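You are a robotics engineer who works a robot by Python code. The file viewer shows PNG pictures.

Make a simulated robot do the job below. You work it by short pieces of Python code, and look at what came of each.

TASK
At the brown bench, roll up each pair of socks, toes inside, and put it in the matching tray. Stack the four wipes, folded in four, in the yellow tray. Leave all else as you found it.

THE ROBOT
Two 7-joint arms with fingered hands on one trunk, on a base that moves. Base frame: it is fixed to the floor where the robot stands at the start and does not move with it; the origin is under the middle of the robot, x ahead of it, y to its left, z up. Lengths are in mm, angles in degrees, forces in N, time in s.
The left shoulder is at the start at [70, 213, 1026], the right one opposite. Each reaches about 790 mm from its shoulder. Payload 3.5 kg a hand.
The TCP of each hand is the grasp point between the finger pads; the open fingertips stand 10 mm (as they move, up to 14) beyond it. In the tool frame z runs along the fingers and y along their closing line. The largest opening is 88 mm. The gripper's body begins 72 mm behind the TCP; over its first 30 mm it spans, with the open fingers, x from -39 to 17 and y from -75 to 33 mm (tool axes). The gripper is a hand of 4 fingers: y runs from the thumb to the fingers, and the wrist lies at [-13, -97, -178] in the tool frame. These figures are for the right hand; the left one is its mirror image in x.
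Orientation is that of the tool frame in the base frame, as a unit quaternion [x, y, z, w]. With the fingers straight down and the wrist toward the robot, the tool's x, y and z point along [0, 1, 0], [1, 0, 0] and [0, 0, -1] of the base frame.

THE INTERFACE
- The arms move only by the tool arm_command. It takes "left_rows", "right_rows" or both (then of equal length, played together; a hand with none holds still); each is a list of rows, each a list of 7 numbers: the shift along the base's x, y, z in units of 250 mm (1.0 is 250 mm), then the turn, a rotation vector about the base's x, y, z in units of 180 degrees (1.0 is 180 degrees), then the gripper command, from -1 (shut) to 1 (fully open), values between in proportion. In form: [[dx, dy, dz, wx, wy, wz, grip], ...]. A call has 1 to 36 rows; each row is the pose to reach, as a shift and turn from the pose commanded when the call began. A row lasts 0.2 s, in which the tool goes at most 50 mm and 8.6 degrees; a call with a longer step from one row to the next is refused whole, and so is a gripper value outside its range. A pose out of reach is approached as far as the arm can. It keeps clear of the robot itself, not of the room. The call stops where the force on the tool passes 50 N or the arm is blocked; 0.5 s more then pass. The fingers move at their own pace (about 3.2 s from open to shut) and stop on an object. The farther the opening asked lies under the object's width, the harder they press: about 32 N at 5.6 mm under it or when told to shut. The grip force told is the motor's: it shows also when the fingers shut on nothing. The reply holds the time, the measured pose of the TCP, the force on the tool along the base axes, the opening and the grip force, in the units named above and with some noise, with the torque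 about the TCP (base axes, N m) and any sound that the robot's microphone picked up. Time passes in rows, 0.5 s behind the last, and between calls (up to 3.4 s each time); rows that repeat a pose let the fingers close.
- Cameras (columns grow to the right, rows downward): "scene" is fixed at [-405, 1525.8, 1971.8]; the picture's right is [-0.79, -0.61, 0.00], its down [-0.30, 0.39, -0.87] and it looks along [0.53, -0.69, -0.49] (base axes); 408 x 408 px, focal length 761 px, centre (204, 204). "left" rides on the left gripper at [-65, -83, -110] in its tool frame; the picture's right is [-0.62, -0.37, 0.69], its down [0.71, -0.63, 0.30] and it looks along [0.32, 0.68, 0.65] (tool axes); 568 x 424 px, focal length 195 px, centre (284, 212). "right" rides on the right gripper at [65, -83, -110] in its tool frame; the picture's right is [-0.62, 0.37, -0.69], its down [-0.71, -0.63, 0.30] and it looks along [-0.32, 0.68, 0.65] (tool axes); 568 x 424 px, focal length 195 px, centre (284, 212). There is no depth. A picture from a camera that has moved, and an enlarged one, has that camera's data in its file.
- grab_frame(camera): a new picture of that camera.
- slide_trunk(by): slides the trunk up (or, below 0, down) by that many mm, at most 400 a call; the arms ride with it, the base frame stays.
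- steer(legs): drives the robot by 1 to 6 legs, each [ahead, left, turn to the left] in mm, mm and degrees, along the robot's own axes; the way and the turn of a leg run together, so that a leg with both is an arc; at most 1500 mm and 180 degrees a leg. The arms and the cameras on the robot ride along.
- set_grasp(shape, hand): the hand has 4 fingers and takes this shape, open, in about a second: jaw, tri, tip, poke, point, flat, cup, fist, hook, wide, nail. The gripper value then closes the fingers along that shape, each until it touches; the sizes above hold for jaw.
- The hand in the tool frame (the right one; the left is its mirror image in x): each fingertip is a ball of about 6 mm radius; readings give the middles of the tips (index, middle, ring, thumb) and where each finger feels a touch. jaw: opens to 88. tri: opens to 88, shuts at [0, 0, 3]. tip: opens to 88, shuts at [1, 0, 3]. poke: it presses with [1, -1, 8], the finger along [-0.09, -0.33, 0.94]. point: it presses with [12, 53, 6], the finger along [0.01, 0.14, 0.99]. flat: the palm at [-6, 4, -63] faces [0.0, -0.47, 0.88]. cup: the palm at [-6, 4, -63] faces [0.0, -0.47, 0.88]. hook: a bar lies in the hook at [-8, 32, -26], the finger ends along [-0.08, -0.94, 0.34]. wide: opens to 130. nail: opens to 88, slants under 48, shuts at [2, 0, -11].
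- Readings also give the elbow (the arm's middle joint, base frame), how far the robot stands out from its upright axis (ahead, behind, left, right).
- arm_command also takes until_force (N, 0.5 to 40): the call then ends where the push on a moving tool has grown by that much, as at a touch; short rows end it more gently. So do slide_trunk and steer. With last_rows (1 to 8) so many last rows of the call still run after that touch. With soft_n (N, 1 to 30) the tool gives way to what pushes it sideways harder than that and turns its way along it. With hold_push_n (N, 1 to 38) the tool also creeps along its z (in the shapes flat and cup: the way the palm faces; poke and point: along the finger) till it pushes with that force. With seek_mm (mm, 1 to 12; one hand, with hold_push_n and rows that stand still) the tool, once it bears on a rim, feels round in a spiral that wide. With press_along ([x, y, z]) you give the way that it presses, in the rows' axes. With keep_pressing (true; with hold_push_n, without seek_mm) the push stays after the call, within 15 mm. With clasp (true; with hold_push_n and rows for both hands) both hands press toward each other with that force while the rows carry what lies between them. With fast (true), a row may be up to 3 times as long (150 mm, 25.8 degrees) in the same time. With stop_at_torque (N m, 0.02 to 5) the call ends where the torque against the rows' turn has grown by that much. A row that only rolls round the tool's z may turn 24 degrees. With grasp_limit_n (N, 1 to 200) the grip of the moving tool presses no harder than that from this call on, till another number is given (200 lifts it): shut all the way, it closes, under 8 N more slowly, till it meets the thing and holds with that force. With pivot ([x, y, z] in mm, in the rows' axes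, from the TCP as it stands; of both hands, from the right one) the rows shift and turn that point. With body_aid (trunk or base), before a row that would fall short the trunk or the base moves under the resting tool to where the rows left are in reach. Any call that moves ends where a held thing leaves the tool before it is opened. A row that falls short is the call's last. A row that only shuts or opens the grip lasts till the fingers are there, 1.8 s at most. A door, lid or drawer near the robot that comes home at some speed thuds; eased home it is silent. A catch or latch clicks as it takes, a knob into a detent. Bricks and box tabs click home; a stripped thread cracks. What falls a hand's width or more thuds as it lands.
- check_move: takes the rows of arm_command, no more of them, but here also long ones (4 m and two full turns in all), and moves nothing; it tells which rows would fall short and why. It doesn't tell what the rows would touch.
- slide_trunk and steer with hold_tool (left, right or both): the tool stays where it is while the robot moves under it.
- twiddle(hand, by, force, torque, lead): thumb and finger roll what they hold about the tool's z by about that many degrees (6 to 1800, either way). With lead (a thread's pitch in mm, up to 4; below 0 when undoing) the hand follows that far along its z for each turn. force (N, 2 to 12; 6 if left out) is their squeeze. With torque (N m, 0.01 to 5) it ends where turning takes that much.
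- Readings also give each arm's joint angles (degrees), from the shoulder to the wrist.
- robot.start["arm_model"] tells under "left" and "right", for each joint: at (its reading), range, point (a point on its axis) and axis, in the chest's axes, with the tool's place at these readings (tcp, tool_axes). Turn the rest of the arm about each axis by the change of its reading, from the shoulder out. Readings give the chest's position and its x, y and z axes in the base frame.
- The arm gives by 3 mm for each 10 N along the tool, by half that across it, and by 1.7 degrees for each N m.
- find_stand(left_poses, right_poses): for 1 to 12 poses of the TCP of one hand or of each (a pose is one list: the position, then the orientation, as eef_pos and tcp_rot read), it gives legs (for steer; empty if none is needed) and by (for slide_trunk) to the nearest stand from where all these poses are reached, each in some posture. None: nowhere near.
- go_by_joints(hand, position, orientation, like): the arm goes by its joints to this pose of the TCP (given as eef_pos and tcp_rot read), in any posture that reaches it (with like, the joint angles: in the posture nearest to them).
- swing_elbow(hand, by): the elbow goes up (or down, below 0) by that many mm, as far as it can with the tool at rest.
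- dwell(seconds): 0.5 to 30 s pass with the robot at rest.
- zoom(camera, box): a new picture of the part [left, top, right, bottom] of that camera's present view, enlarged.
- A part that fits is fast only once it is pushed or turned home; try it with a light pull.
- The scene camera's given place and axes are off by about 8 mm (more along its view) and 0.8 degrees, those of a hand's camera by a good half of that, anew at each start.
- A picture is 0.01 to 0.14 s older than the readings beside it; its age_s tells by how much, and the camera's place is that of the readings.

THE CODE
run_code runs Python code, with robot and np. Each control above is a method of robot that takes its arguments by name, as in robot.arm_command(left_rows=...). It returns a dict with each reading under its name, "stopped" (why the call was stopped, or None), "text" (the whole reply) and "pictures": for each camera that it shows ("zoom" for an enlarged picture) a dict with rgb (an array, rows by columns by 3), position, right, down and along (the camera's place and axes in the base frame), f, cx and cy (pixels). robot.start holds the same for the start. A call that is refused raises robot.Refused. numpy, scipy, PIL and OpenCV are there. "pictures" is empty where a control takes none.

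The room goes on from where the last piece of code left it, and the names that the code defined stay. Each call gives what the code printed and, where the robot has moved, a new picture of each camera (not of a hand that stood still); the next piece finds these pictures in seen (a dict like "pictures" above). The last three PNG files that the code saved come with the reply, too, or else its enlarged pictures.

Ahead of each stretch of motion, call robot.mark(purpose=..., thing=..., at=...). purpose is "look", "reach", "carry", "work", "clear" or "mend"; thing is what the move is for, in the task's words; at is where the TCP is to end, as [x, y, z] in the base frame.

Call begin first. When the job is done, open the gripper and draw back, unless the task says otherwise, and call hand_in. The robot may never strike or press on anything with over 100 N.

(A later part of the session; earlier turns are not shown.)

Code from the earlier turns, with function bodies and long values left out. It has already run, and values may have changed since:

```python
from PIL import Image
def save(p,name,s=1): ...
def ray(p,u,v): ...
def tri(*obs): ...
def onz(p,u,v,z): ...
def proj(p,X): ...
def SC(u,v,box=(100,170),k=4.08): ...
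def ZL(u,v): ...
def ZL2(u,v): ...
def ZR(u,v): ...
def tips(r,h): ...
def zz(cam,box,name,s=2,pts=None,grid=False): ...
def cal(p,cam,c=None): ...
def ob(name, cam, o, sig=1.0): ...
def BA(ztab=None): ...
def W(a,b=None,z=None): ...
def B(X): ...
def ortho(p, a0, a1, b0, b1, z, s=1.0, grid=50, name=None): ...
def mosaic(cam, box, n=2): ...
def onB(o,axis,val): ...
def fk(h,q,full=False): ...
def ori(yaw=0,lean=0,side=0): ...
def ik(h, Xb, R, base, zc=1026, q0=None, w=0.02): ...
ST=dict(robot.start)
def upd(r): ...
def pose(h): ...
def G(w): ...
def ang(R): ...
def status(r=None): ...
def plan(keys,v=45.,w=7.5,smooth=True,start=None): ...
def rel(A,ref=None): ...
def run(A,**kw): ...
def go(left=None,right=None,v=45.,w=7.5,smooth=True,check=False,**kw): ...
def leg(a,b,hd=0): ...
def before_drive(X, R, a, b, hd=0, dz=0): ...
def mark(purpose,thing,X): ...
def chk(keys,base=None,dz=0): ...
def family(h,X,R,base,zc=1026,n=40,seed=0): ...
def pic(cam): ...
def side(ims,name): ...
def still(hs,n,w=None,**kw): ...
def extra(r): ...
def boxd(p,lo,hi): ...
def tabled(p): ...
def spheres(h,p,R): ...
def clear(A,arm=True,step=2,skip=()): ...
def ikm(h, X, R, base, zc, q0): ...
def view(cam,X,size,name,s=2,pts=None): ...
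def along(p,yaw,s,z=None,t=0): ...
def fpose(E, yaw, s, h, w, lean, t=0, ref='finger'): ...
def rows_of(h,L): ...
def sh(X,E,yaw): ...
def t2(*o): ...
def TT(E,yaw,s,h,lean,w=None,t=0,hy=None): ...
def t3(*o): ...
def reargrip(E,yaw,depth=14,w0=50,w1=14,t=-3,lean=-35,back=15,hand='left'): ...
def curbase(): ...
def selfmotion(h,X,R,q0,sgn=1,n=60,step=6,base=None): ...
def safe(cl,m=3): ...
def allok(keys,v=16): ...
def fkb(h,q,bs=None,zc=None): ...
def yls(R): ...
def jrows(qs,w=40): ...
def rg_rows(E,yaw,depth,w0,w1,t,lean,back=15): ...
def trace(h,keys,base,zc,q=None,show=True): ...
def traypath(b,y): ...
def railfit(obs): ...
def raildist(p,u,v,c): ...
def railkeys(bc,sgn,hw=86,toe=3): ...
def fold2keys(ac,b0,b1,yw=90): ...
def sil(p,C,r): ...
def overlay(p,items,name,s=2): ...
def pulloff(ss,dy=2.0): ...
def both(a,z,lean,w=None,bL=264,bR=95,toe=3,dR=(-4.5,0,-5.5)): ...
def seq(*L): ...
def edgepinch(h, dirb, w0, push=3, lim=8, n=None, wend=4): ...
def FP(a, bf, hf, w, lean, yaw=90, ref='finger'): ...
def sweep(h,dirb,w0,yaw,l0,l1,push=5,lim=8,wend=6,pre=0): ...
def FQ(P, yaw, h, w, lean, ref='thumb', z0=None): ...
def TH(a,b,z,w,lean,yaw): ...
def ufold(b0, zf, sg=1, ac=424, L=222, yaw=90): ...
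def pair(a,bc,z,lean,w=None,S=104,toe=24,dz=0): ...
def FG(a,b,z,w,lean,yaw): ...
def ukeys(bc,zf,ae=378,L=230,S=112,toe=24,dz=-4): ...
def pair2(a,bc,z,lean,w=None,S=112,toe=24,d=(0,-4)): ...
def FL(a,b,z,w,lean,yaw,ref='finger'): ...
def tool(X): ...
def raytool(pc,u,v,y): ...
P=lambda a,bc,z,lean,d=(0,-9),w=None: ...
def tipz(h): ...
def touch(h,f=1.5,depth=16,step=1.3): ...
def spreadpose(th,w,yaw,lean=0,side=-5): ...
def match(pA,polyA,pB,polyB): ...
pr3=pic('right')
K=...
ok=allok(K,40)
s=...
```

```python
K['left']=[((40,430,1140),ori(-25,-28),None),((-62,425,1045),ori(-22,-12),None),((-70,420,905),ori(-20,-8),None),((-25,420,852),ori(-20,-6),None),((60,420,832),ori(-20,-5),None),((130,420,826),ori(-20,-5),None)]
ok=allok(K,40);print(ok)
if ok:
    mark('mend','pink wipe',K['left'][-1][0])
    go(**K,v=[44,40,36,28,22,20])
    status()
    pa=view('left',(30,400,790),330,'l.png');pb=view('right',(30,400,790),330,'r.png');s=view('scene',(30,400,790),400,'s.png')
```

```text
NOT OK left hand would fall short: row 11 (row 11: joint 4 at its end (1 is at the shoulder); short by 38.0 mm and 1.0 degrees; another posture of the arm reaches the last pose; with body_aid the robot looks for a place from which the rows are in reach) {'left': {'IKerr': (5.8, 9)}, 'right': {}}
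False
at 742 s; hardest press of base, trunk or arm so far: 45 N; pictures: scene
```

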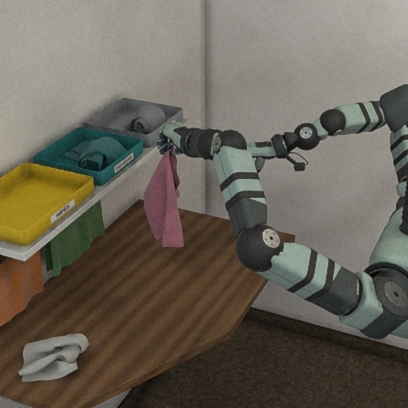

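```python
def LK(yw,ln,a0,b0): return [((40,430,1140),ori(-27,-25),None),((a0+8,b0,1045),ori(yw,ln-3),None),((a0,b0,905),ori(yw,ln),None),((-20,b0,852),ori(yw,ln),None),((60,b0,832),ori(yw+5,-5),None),((130,b0,826),ori(-20,-5),None)]
best=None
for yw,ln,a0,b0 in[(-20,0,-65,420),(-10,0,-65,420),(-30,0,-65,420),(-20,0,-60,390),(-10,0,-55,390),(-20,5,-55,420)]:
    K['left']=LK(yw,ln,a0,b0);ok=allok(K,40);print(yw,ln,a0,b0,ok)
    if ok and best is None: best=(yw,ln,a0,b0)
print(best)
```

```text
-20 0 -65 420 True
-10 0 -65 420 True
-30 0 -65 420 True
-20 0 -60 390 True
-10 0 -55 390 True
-20 5 -55 420 True
(-20, 0, -65, 420)
at 742 s; hardest press of base, trunk or arm so far: 45 N; pictures: scene
```

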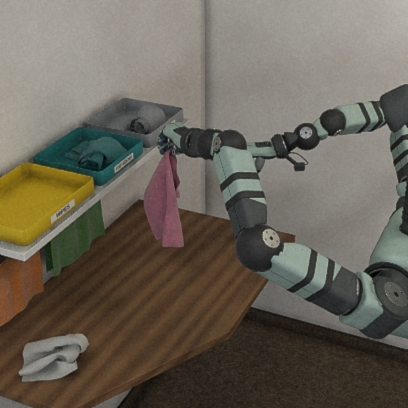

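```python
K['left']=LK(-25,0,-65,420)
if allok(K,40):
    mark('mend','pink wipe',K['left'][-1][0])
    go(**K,v=[44,40,36,28,22,20])
    status()
    pa=view('left',(30,400,790),330,'l.png');pb=view('right',(30,400,790),330,'r.png');s=view('scene',(30,400,790),400,'s.png')
```

```text
left [130.8 420.1 824.5] yaw/lean/side [-20.   -5.1   0.1] w 2.5 gf 8.0 F [-0.4, -0.9, -0.1] q [111, 23, 65, 98, 46, 18, -37] elbow [-106.6  682.  1118.1]
right [ 95.9 234.2 907.8] yaw/lean/side [ 39.8 -20.1   0.1] w 44.6 gf 0.0 F [0.3, 1.9, 0.5] q [132, 55, 46, 117, 19, 4, -67] elbow [-216.1  -63.8 1139.1]
t 747.3 base [-443.3  378.9] 0.6 chest z 1028.3 stopped None
at 748 s; hardest press of base, trunk or arm so far: 45 N; pictures: scene, right, left, l.png, r.png, s.png
```

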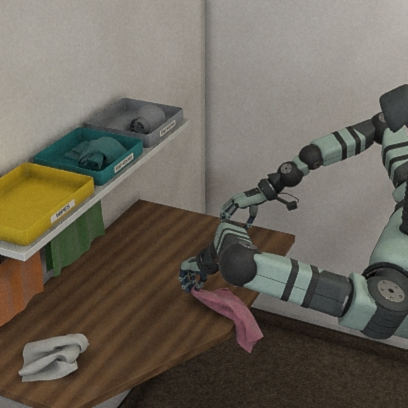

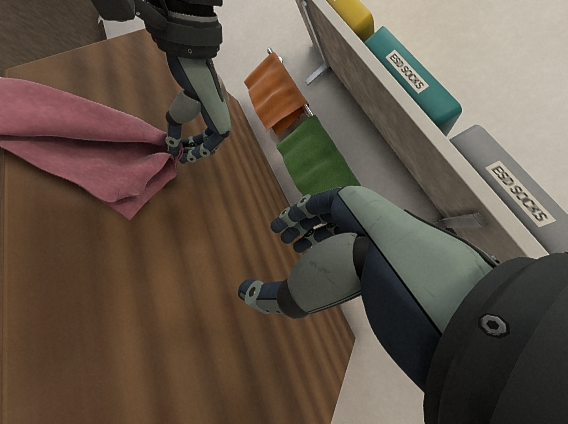

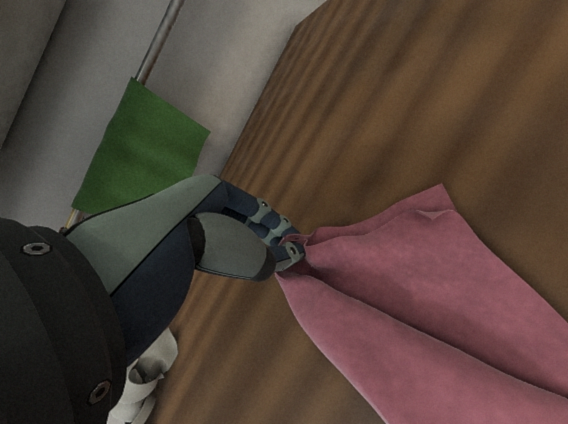

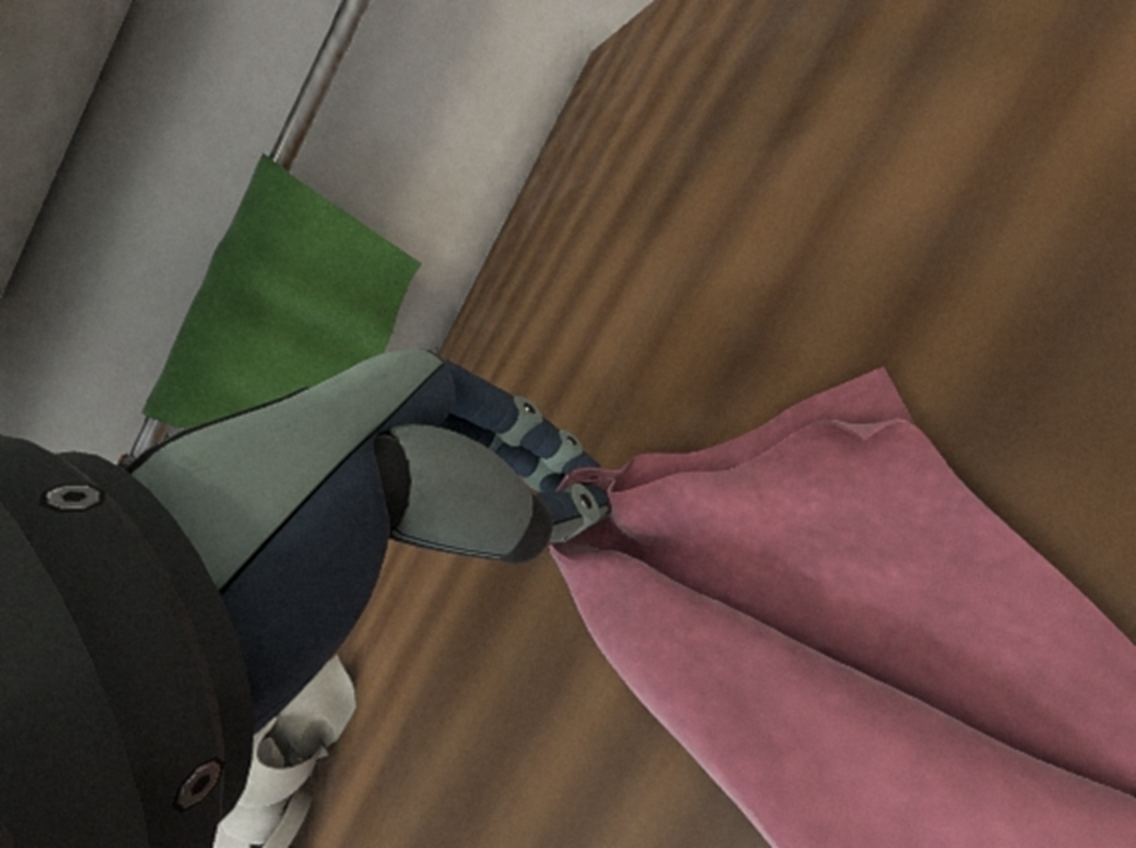

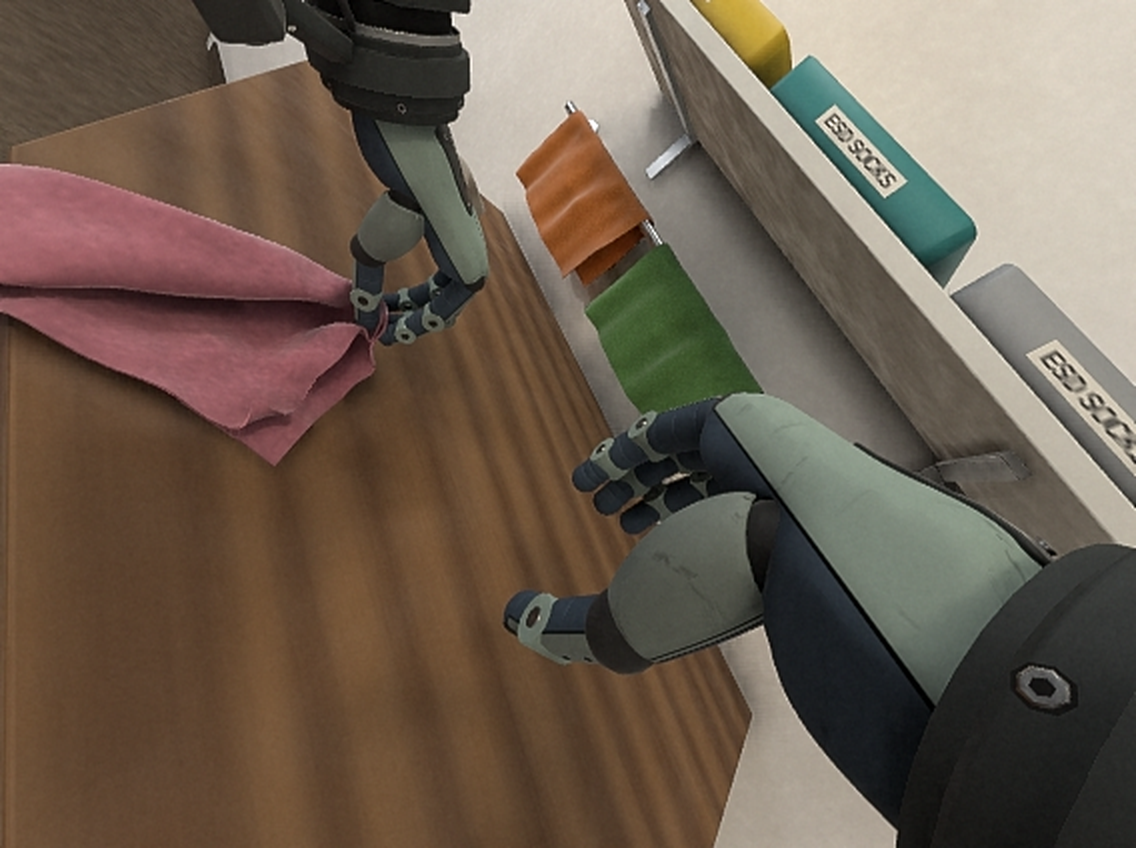

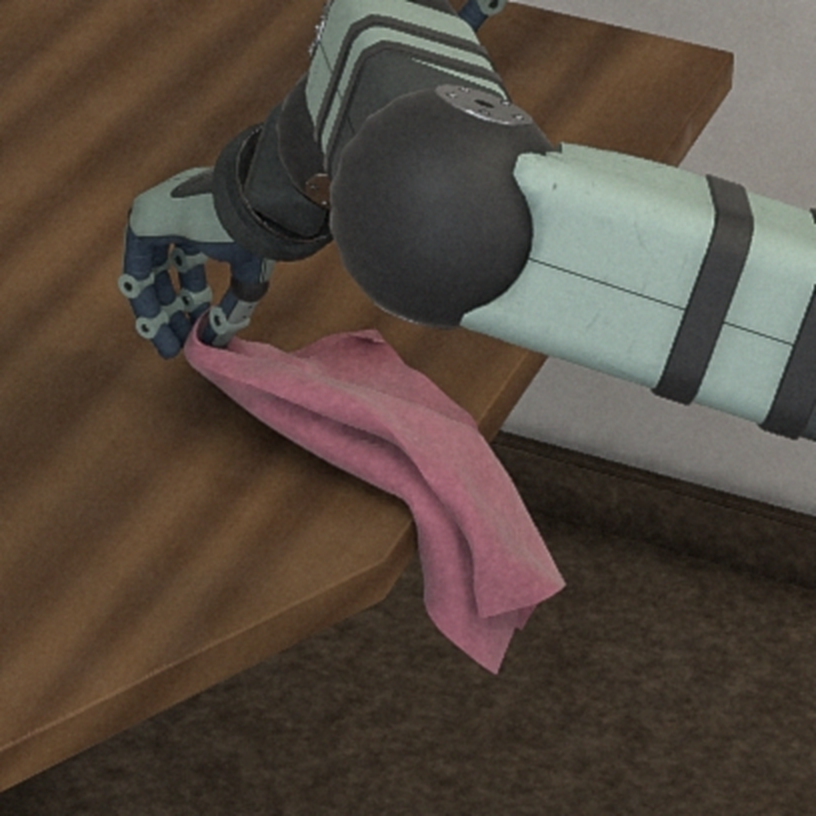

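```python
K={'left':[((165,455,818),ori(-15,-4),None),((200,500,808),ori(-10,-3),None)],
   'right':[((70,255,905),ori(38,-20),None),((40,285,900),ori(35,-20),30)]}
if allok(K,20):
    mark('mend','pink wipe',K['left'][-1][0])
    go(**K,v=16)
    status()
    pa=view('left',(90,430,790),330,'l.png');pb=view('right',(50,430,790),330,'r.png');s=view('scene',(50,450,790),380,'s.png')
```

```text
left [200.5 499.8 808.1] yaw/lean/side [-10.   -3.2  -0. ] w 2.5 gf 8.4 F [-0.1, -1.0, 0.0] q [108, 24, 60, 81, 43, 10, -42] elbow [-104.7  689.6 1100.9]
right [ 39.4 285.  900.7] yaw/lean/side [ 34.9 -19.9  -0.1] w 30.4 gf 0.0 F [0.3, 2.0, 0.6] q [133, 49, 49, 132, 25, 23, -51] elbow [-204.4  -44.3 1159. ]
t 749.8 base [-443.3  378.9] 0.6 chest z 1028.5 stopped None
at 750 s; hardest press of base, trunk or arm so far: 45 N; pictures: scene, right, left, l.png, r.png, s.png
```

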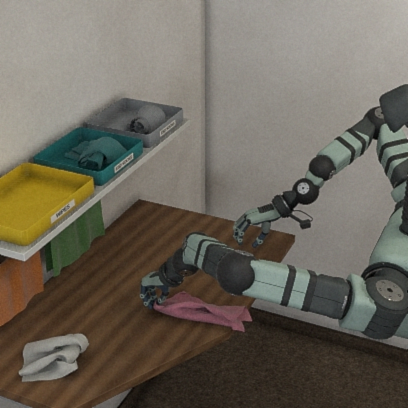

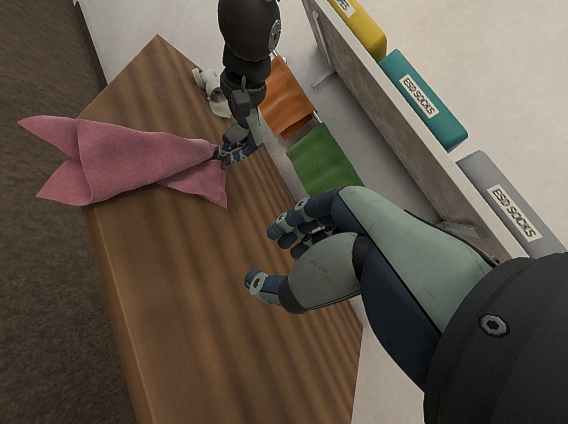

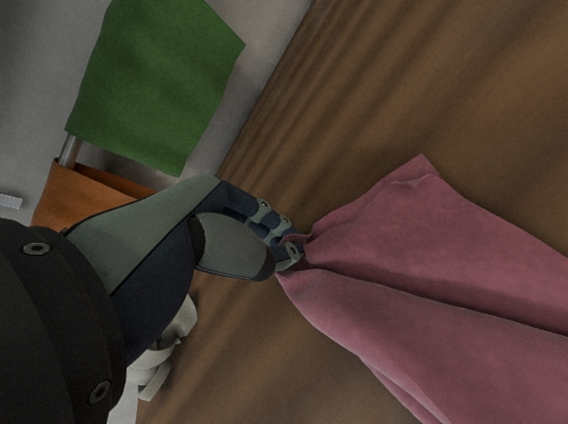

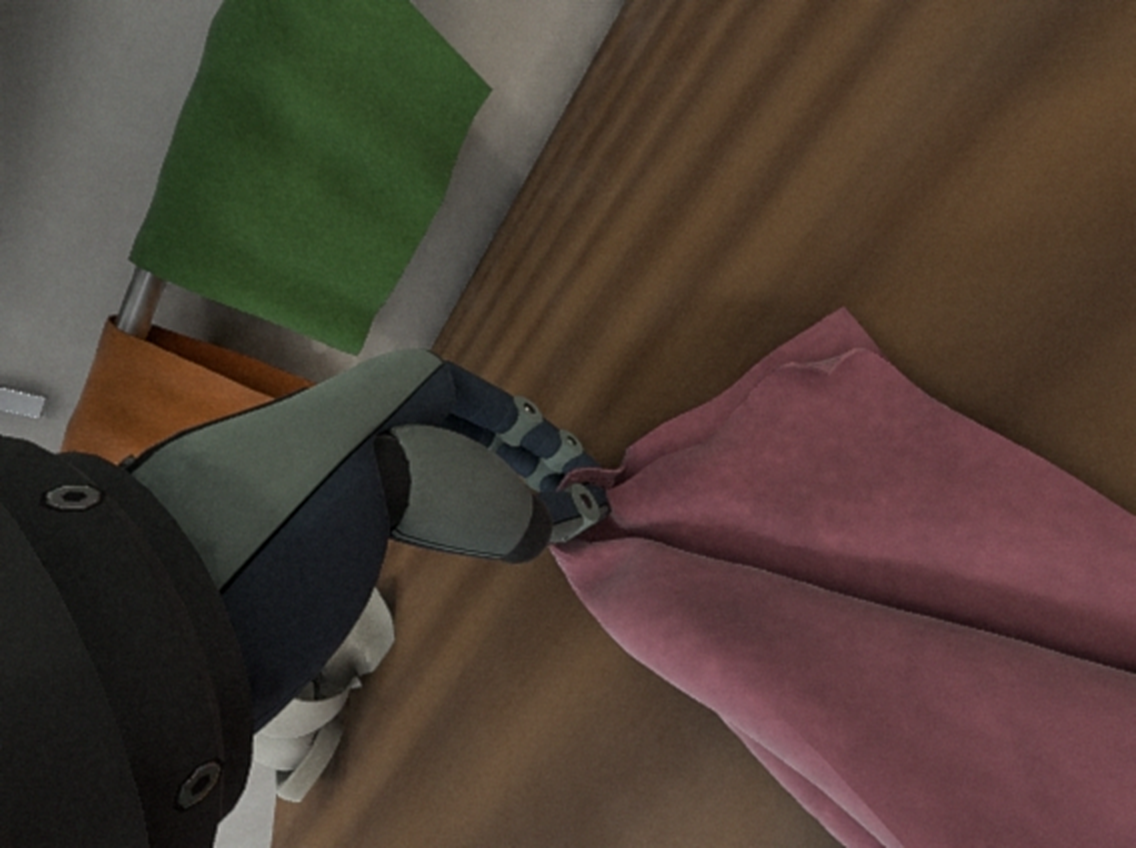

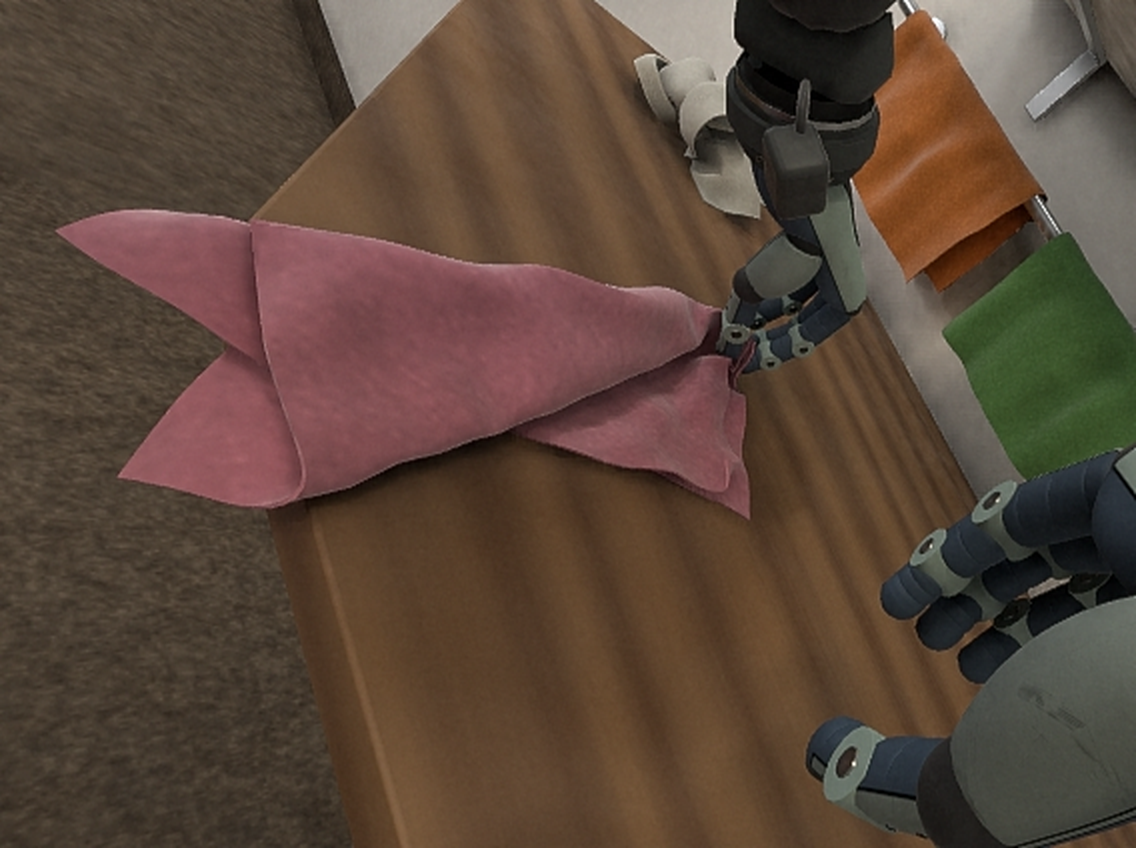

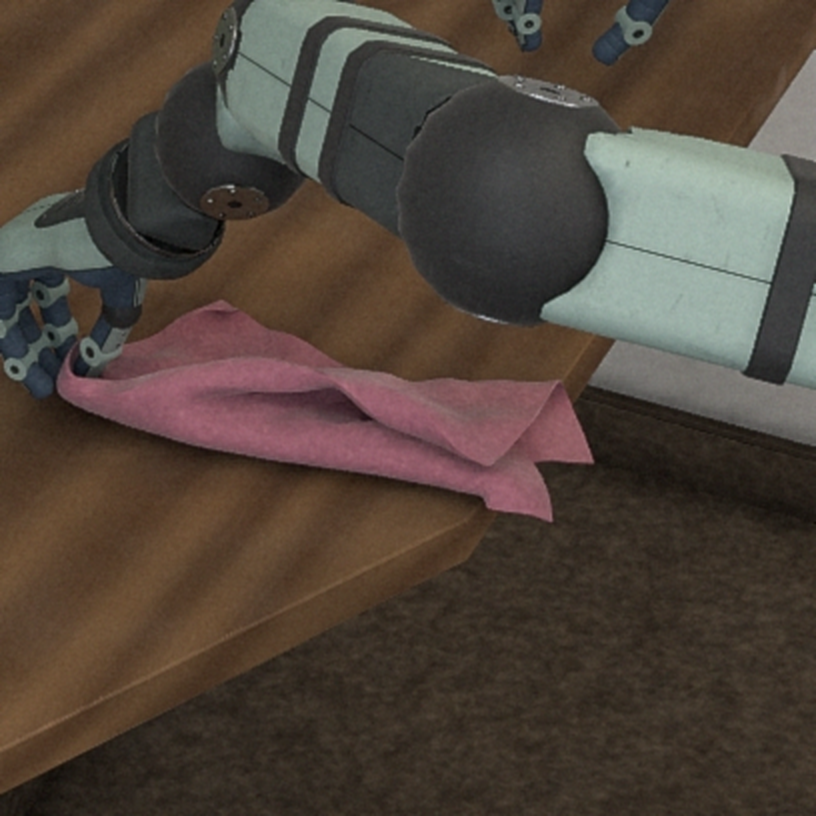

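```python
pl3=pic('left');pr3=pic('right')
print('outer top corner',t3((pb,749,518),(pa,843,308)), onB((pa,843/2,308/2),2,783))
print('ear fold',t3((pb,727,488),(pa,870,350)))
print('M2',t3((pb,254,221),(s,487,466)))
print('outer F',t3((pb,57,232),(s,552,520)))
print('inner F',t3((pb,120,477),(s,594,462)))
print('mountain end',t3((pb,302,490),(s,558,380)))
i1=ortho(pl3,-80,280,280,600,784,1.7,40);i2=ortho(pr3,-80,280,280,600,784,1.7,40)
im=Image.new('RGB',(i1.width*2,i1.height));im.paste(i1,(0,0));im.paste(i2,(i1.width,0));im.save('o.png')
view('left',(140,405,785),120,'l.png')
```

```text
outer top corner (array([175.6, 399.4, 780.9]), [4.3, 4.3]) [178.7 397.4 783. ]
ear fold (array([157.8, 411.8, 788.5]), [3.2, 3.2])
M2 (array([ -4.8, 485.2, 800.4]), [1.5, 1.5])
outer F (array([-36.3, 483. , 778.8]), [1.3, 1.3])
inner F (array([-30.4, 417.9, 763.9]), [0.7, 0.7])
mountain end (array([ -5.3, 399.8, 790.3]), [2.0, 2.0])
at 750 s; hardest press of base, trunk or arm so far: 45 N; pictures: o.png, l.png
```

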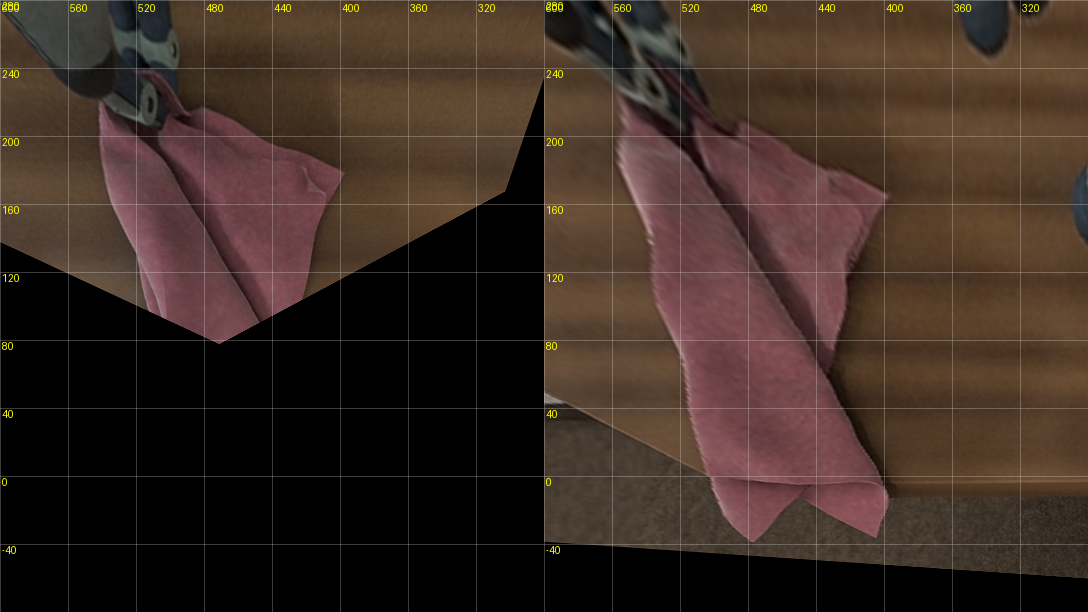

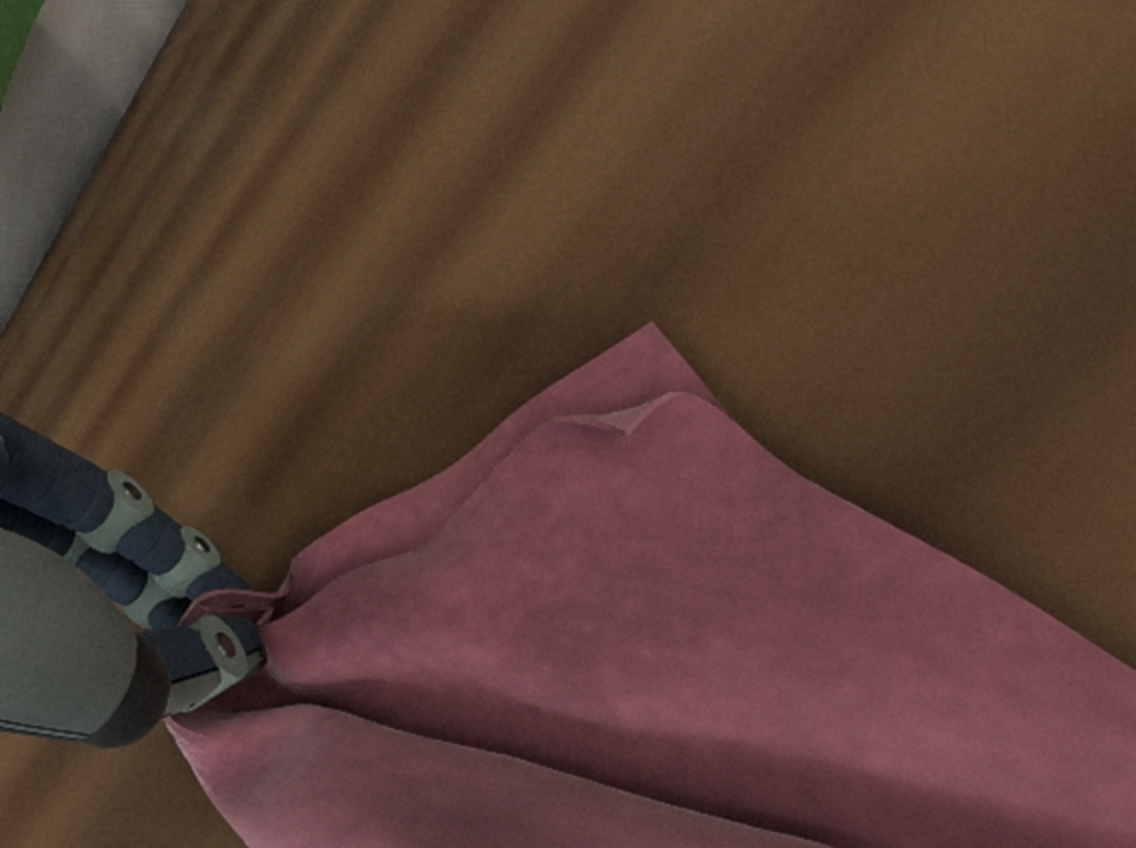

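```python
K={'right':[TH(110,400,850,10,-20,42),TH(138,436,812,3,-20,45),TH(141,437,792,3,-20,45),TH(160,419,791,3,-20,45),TH(181,399,790,3,-20,45)],
   'left':[((200,500,804),None,None),((200,500,800),None,None),(None,None,None),(None,None,None),(None,None,None)]}
if allok(K,20):
    mark('mend','pink wipe',K['right'][-1][0])
    go(**K,v=[40,25,12,9,9])
    status();print(tipz('right').round(1))
    pa=view('left',(165,415,790),130,'l.png');pb=view('right',(165,415,790),160,'r.png')
```

```text
left [199.6 499.9 799.6] yaw/lean/side [-10.   -3.1  -0.1] w 2.5 gf 8.1 F [-0.2, -1.0, 0.3] q [106, 25, 62, 81, 43, 12, -43] elbow [-103.3  691.5 1094. ]
right [186.1 403.7 795.1] yaw/lean/side [ 45.  -19.8   0.1] w 4.3 gf 0.1 F [0.3, 1.7, 0.8] q [104, 17, 50, 82, 4, 7, -63] elbow [ -87.    99.7 1082.8]
t 754.0 base [-443.3  378.9] 0.6 chest z 1028.7 stopped None
[[188.2 412.4 795.4]
 [197.7 402.8 794.2]
 [207.6 392.3 798.5]
 [180.9 399.  790.8]]
at 754 s; hardest press of base, trunk or arm so far: 45 N; pictures: scene, right, left, l.png, r.png
```

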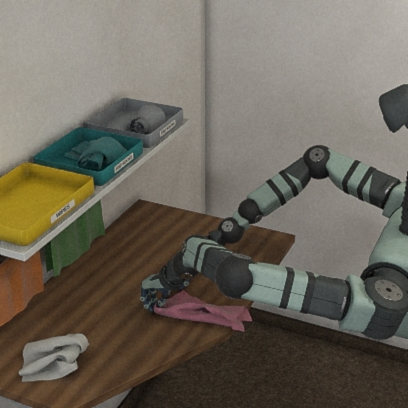

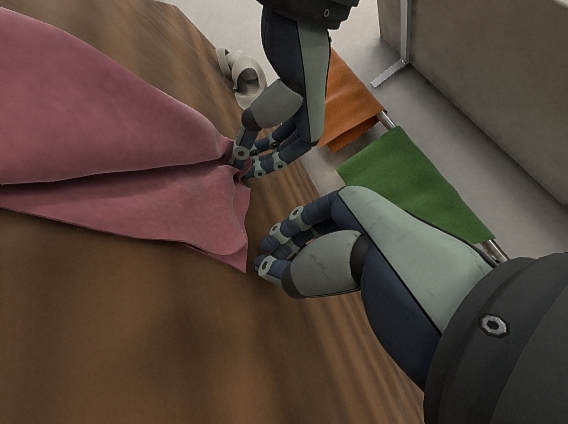

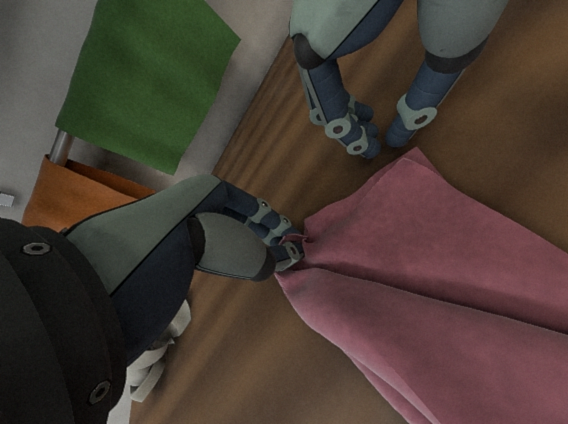

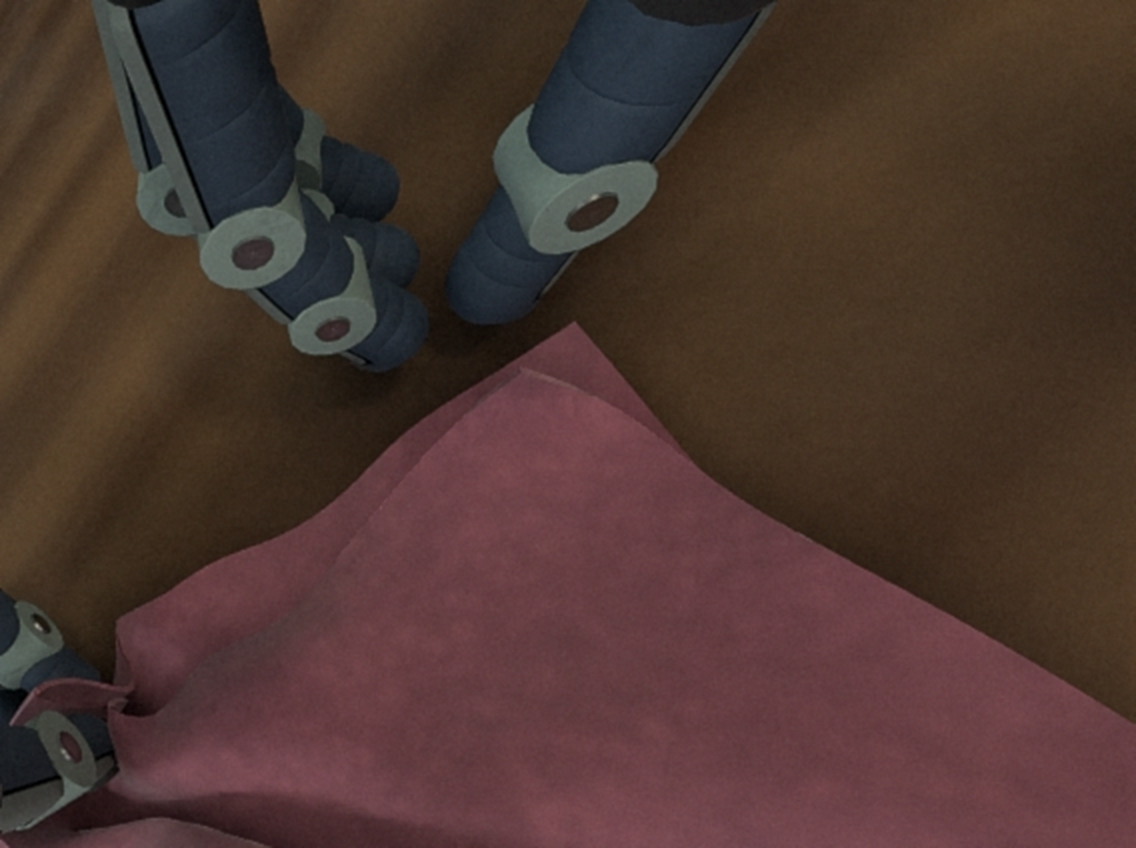

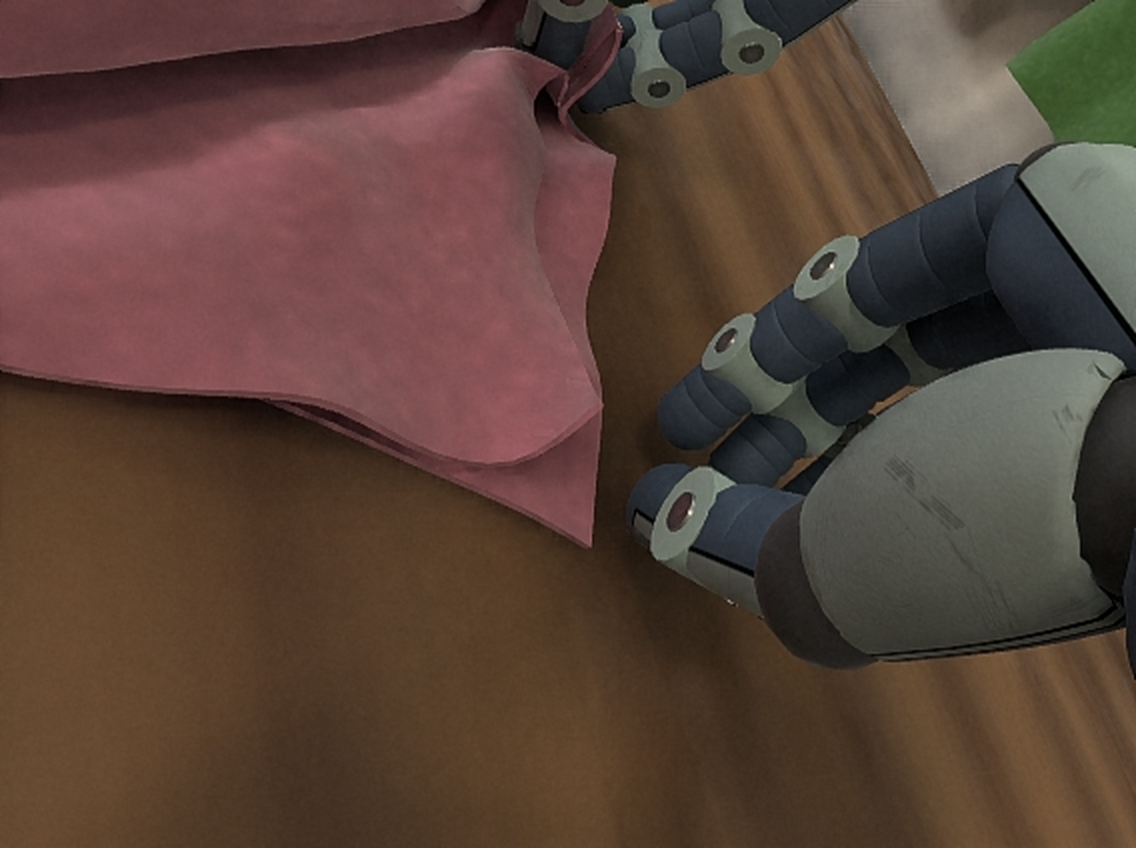

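```python
K={'right':[((180,395,812),ori(30,-8),20),FG(203,412,800,38,6,10),FG(202,414,789,38,8,8)],
   'left':[((201,497,815),ori(-16,-5),None),((204,490,842),ori(-28,-10),None),((206,485,860),ori(-35,-12),None)]}
if allok(K,14):
    mark('mend','pink wipe',K['right'][-1][0])
    go(**K,v=14,w=7)
    status();print(tipz('right').round(1))
    pa=view('left',(175,430,805),170,'l.png');pb=view('right',(175,430,805),170,'r.png');s=view('scene',(150,450,800),260,'s.png')
```

```text
left [205.6 484.7 860.4] yaw/lean/side [-34.9 -12.    0.1] w 2.5 gf 7.8 F [-0.4, -0.8, -0.4] q [111, 32, 61, 83, 27, -3, -67] elbow [-123.6  727.1 1109. ]
right [177.6 410.2 796.5] yaw/lean/side [ 8.3  7.7 -0.3] w 37.6 gf 0.1 F [0.4, 0.7, 0.4] q [107, -8, 56, 56, 52, -8, -27] elbow [ -89.4  228.  1098. ]
t 756.7 base [-443.3  378.9] 0.6 chest z 1028.5 stopped None
[[200.4 418.8 790.3]
 [203.2 404.8 790.3]
 [205.6 391.2 793.4]
 [153.  406.3 797.6]]
at 757 s; hardest press of base, trunk or arm so far: 45 N; pictures: scene, right, left, l.png, r.png, s.png
```

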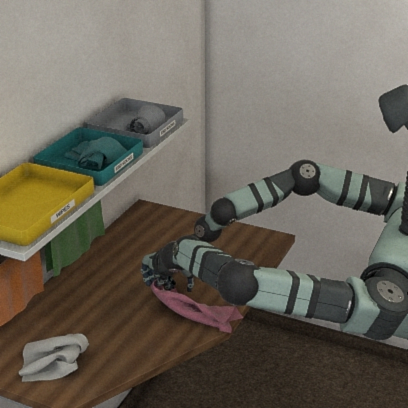

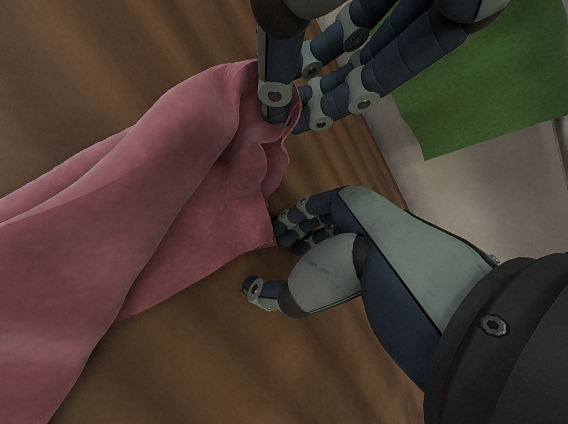

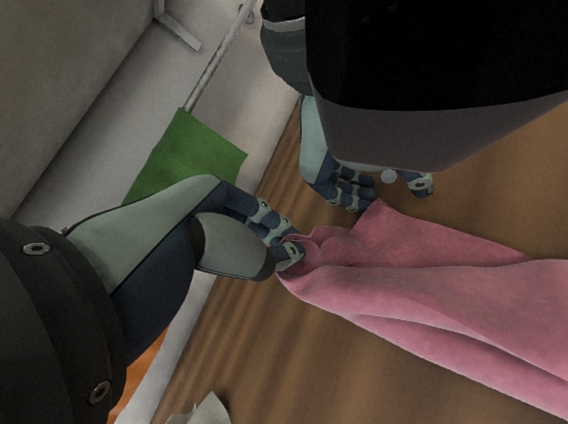

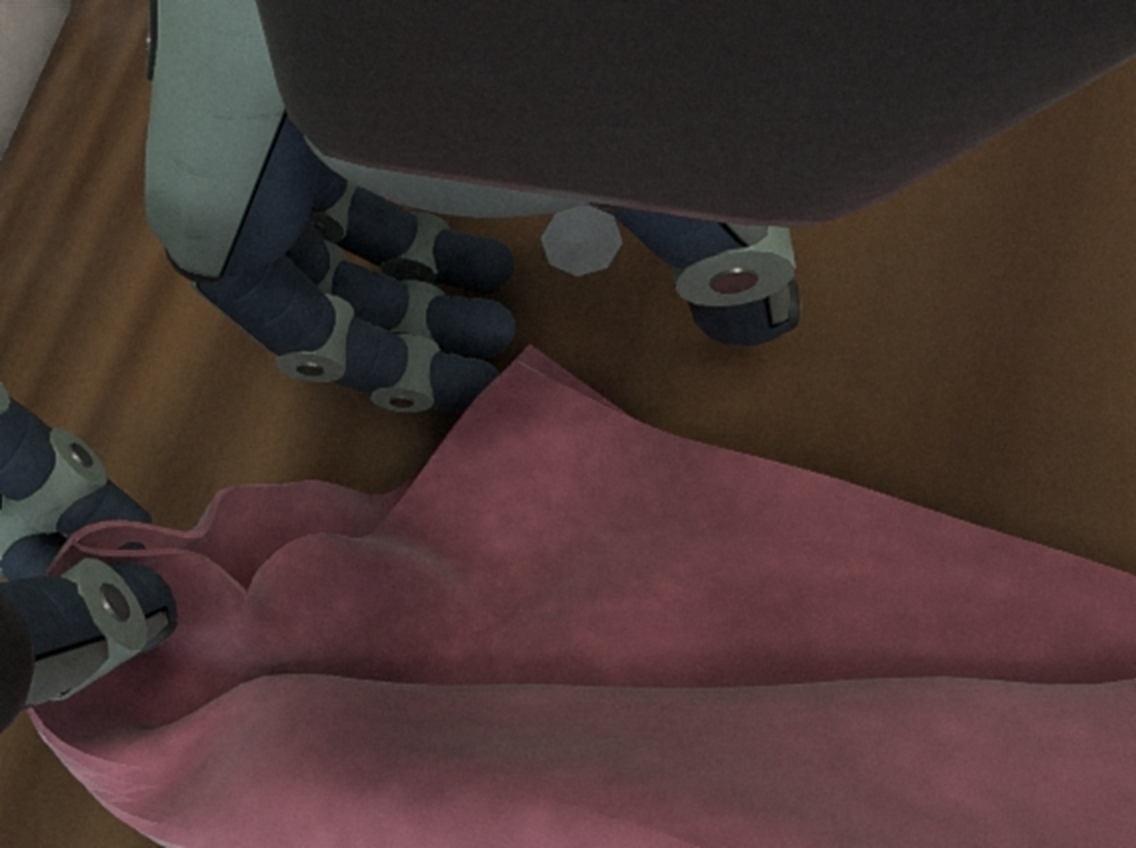

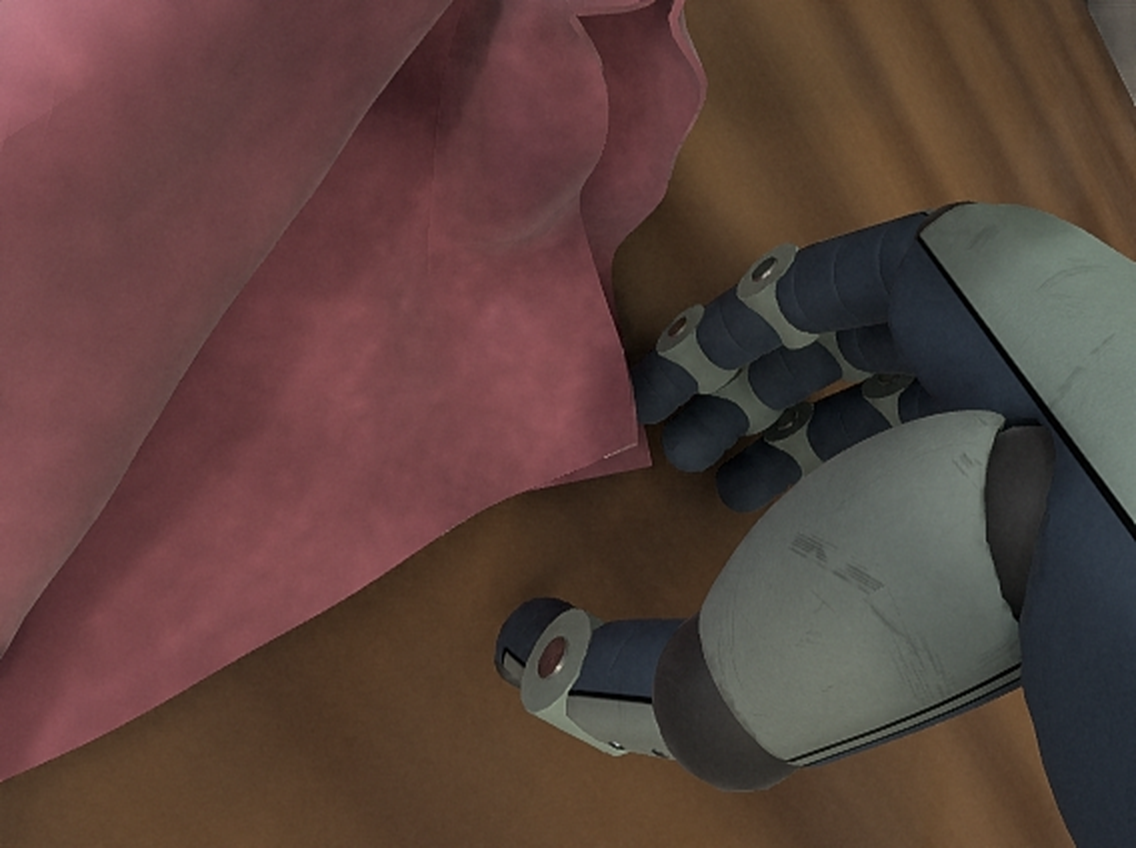

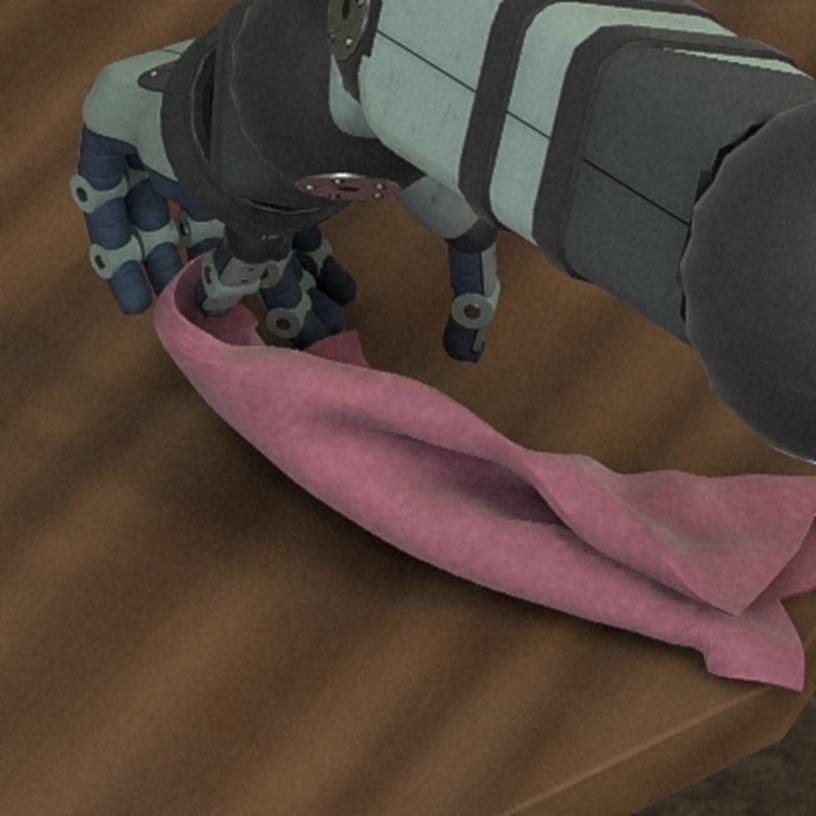

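```python
print('outer',t3((pb,650,465),(pa,530,345),(s,357,330)),t3((pb,650,465),(s,357,330)),t3((pb,650,465),(pa,530,345)))
print('inner',t3((pb,637,443),(pa,521,360)))
print('outer edge');match(pb,[(612,290),(618,245),(665,195),(705,90)],pa,[(440,440),(410,485),(375,495),(320,480),(225,490),(200,530)])
print('inner edge');match(pb,[(625,350),(600,270),(580,200),(607,100)],pa,[(521,360),(470,410),(420,470),(380,533),(320,535),(265,565),(245,595)])
print('index',t3((pb,662,390),(pa,468,385)), 'middle',t3((pb,692,440),(pa,487,326)))
print(B(pic('left')['position']).round(),B(pic('right')['position']).round())
```

```text
outer (array([191.3, 410.2, 794.6]), [1.7, 2.3, 0.6]) (array([190.2, 410.7, 794.2]), [0.5, 0.5]) (array([166.4, 428.5, 832.4]), [1.4, 1.4])
inner (array([163.8, 433.5, 837. ]), [1.4, 1.4])
outer edge
(612, 290) (array([168.6, 449.6, 842.8]), [0.8, 0.8]) 0
(618, 245) (array([193.3, 448.5, 817.2]), [0.0, 0.0]) 18
(665, 195) (array([209.7, 449.1, 814.7]), [0.1, 0.1]) 42
(705, 90) (array([190.9, 461.2, 849.1]), [0.1, 0.1]) 55
inner edge
(625, 350) (array([154.4, 447.9, 856.7]), [0.0, 0.0]) 8
(600, 270) (array([147.6, 457. , 869. ]), [0.0, 0.0]) 15
(580, 200) (array([147.4, 461.9, 871.7]), [0.0, 0.0]) 22
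(607, 100) (array([179.5, 466.5, 846.2]), [0.1, 0.1]) 50
index (array([195.6, 422.5, 804.2]), [1.4, 1.4]) middle (array([170.4, 428.3, 837.5]), [1.5, 1.5])
[ 86. 492. 951.] [111. 466. 916.]
at 757 s; hardest press of base, trunk or arm so far: 45 N; pictures: none, as the robot has not moved
```

```python
K={'right':[FG(204,426,788,32,8,16),FG(202,435,787.5,28,8,22),FG(186,434,787.5,26,8,22)],
   'left':[((206,489,860),ori(-38,-13),None),((206,493,859),ori(-42,-14),None),((206,493,859),ori(-42,-14),None)]}
if allok(K,8):
    mark('mend','pink wipe',K['right'][-1][0])
    go(**K,v=8,w=5)
    status();print(tipz('right').round(1))
    pa=view('left',(175,430,800),140,'l.png');pb=view('right',(175,430,800),140,'r.png');s=view('scene',(170,440,800),180,'s.png')
```

```text
left [206.5 493.  858.9] yaw/lean/side [-41.8 -14.    0.1] w 2.5 gf 7.6 F [0.0, -0.6, -0.3] q [110, 34, 60, 81, 22, -10, -74] elbow [-127.3  737.2 1101. ]
right [167.9 426.9 792.5] yaw/lean/side [21.9  8.1  0.1] w 27.5 gf 0.1 F [0.5, 0.8, 0.7] q [107, -6, 55, 58, 45, -12, -37] elbow [ -89.1  221.4 1100. ]
t 758.1 base [-443.3  378.9] 0.6 chest z 1028.5 stopped None
[[182.9 438.4 787.7]
 [187.7 425.2 787.2]
 [192.9 411.4 789.9]
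 [151.4 419.9 792.6]]
at 758 s; hardest press of base, trunk or arm so far: 45 N; pictures: scene, right, left, l.png, r.png, s.png
```

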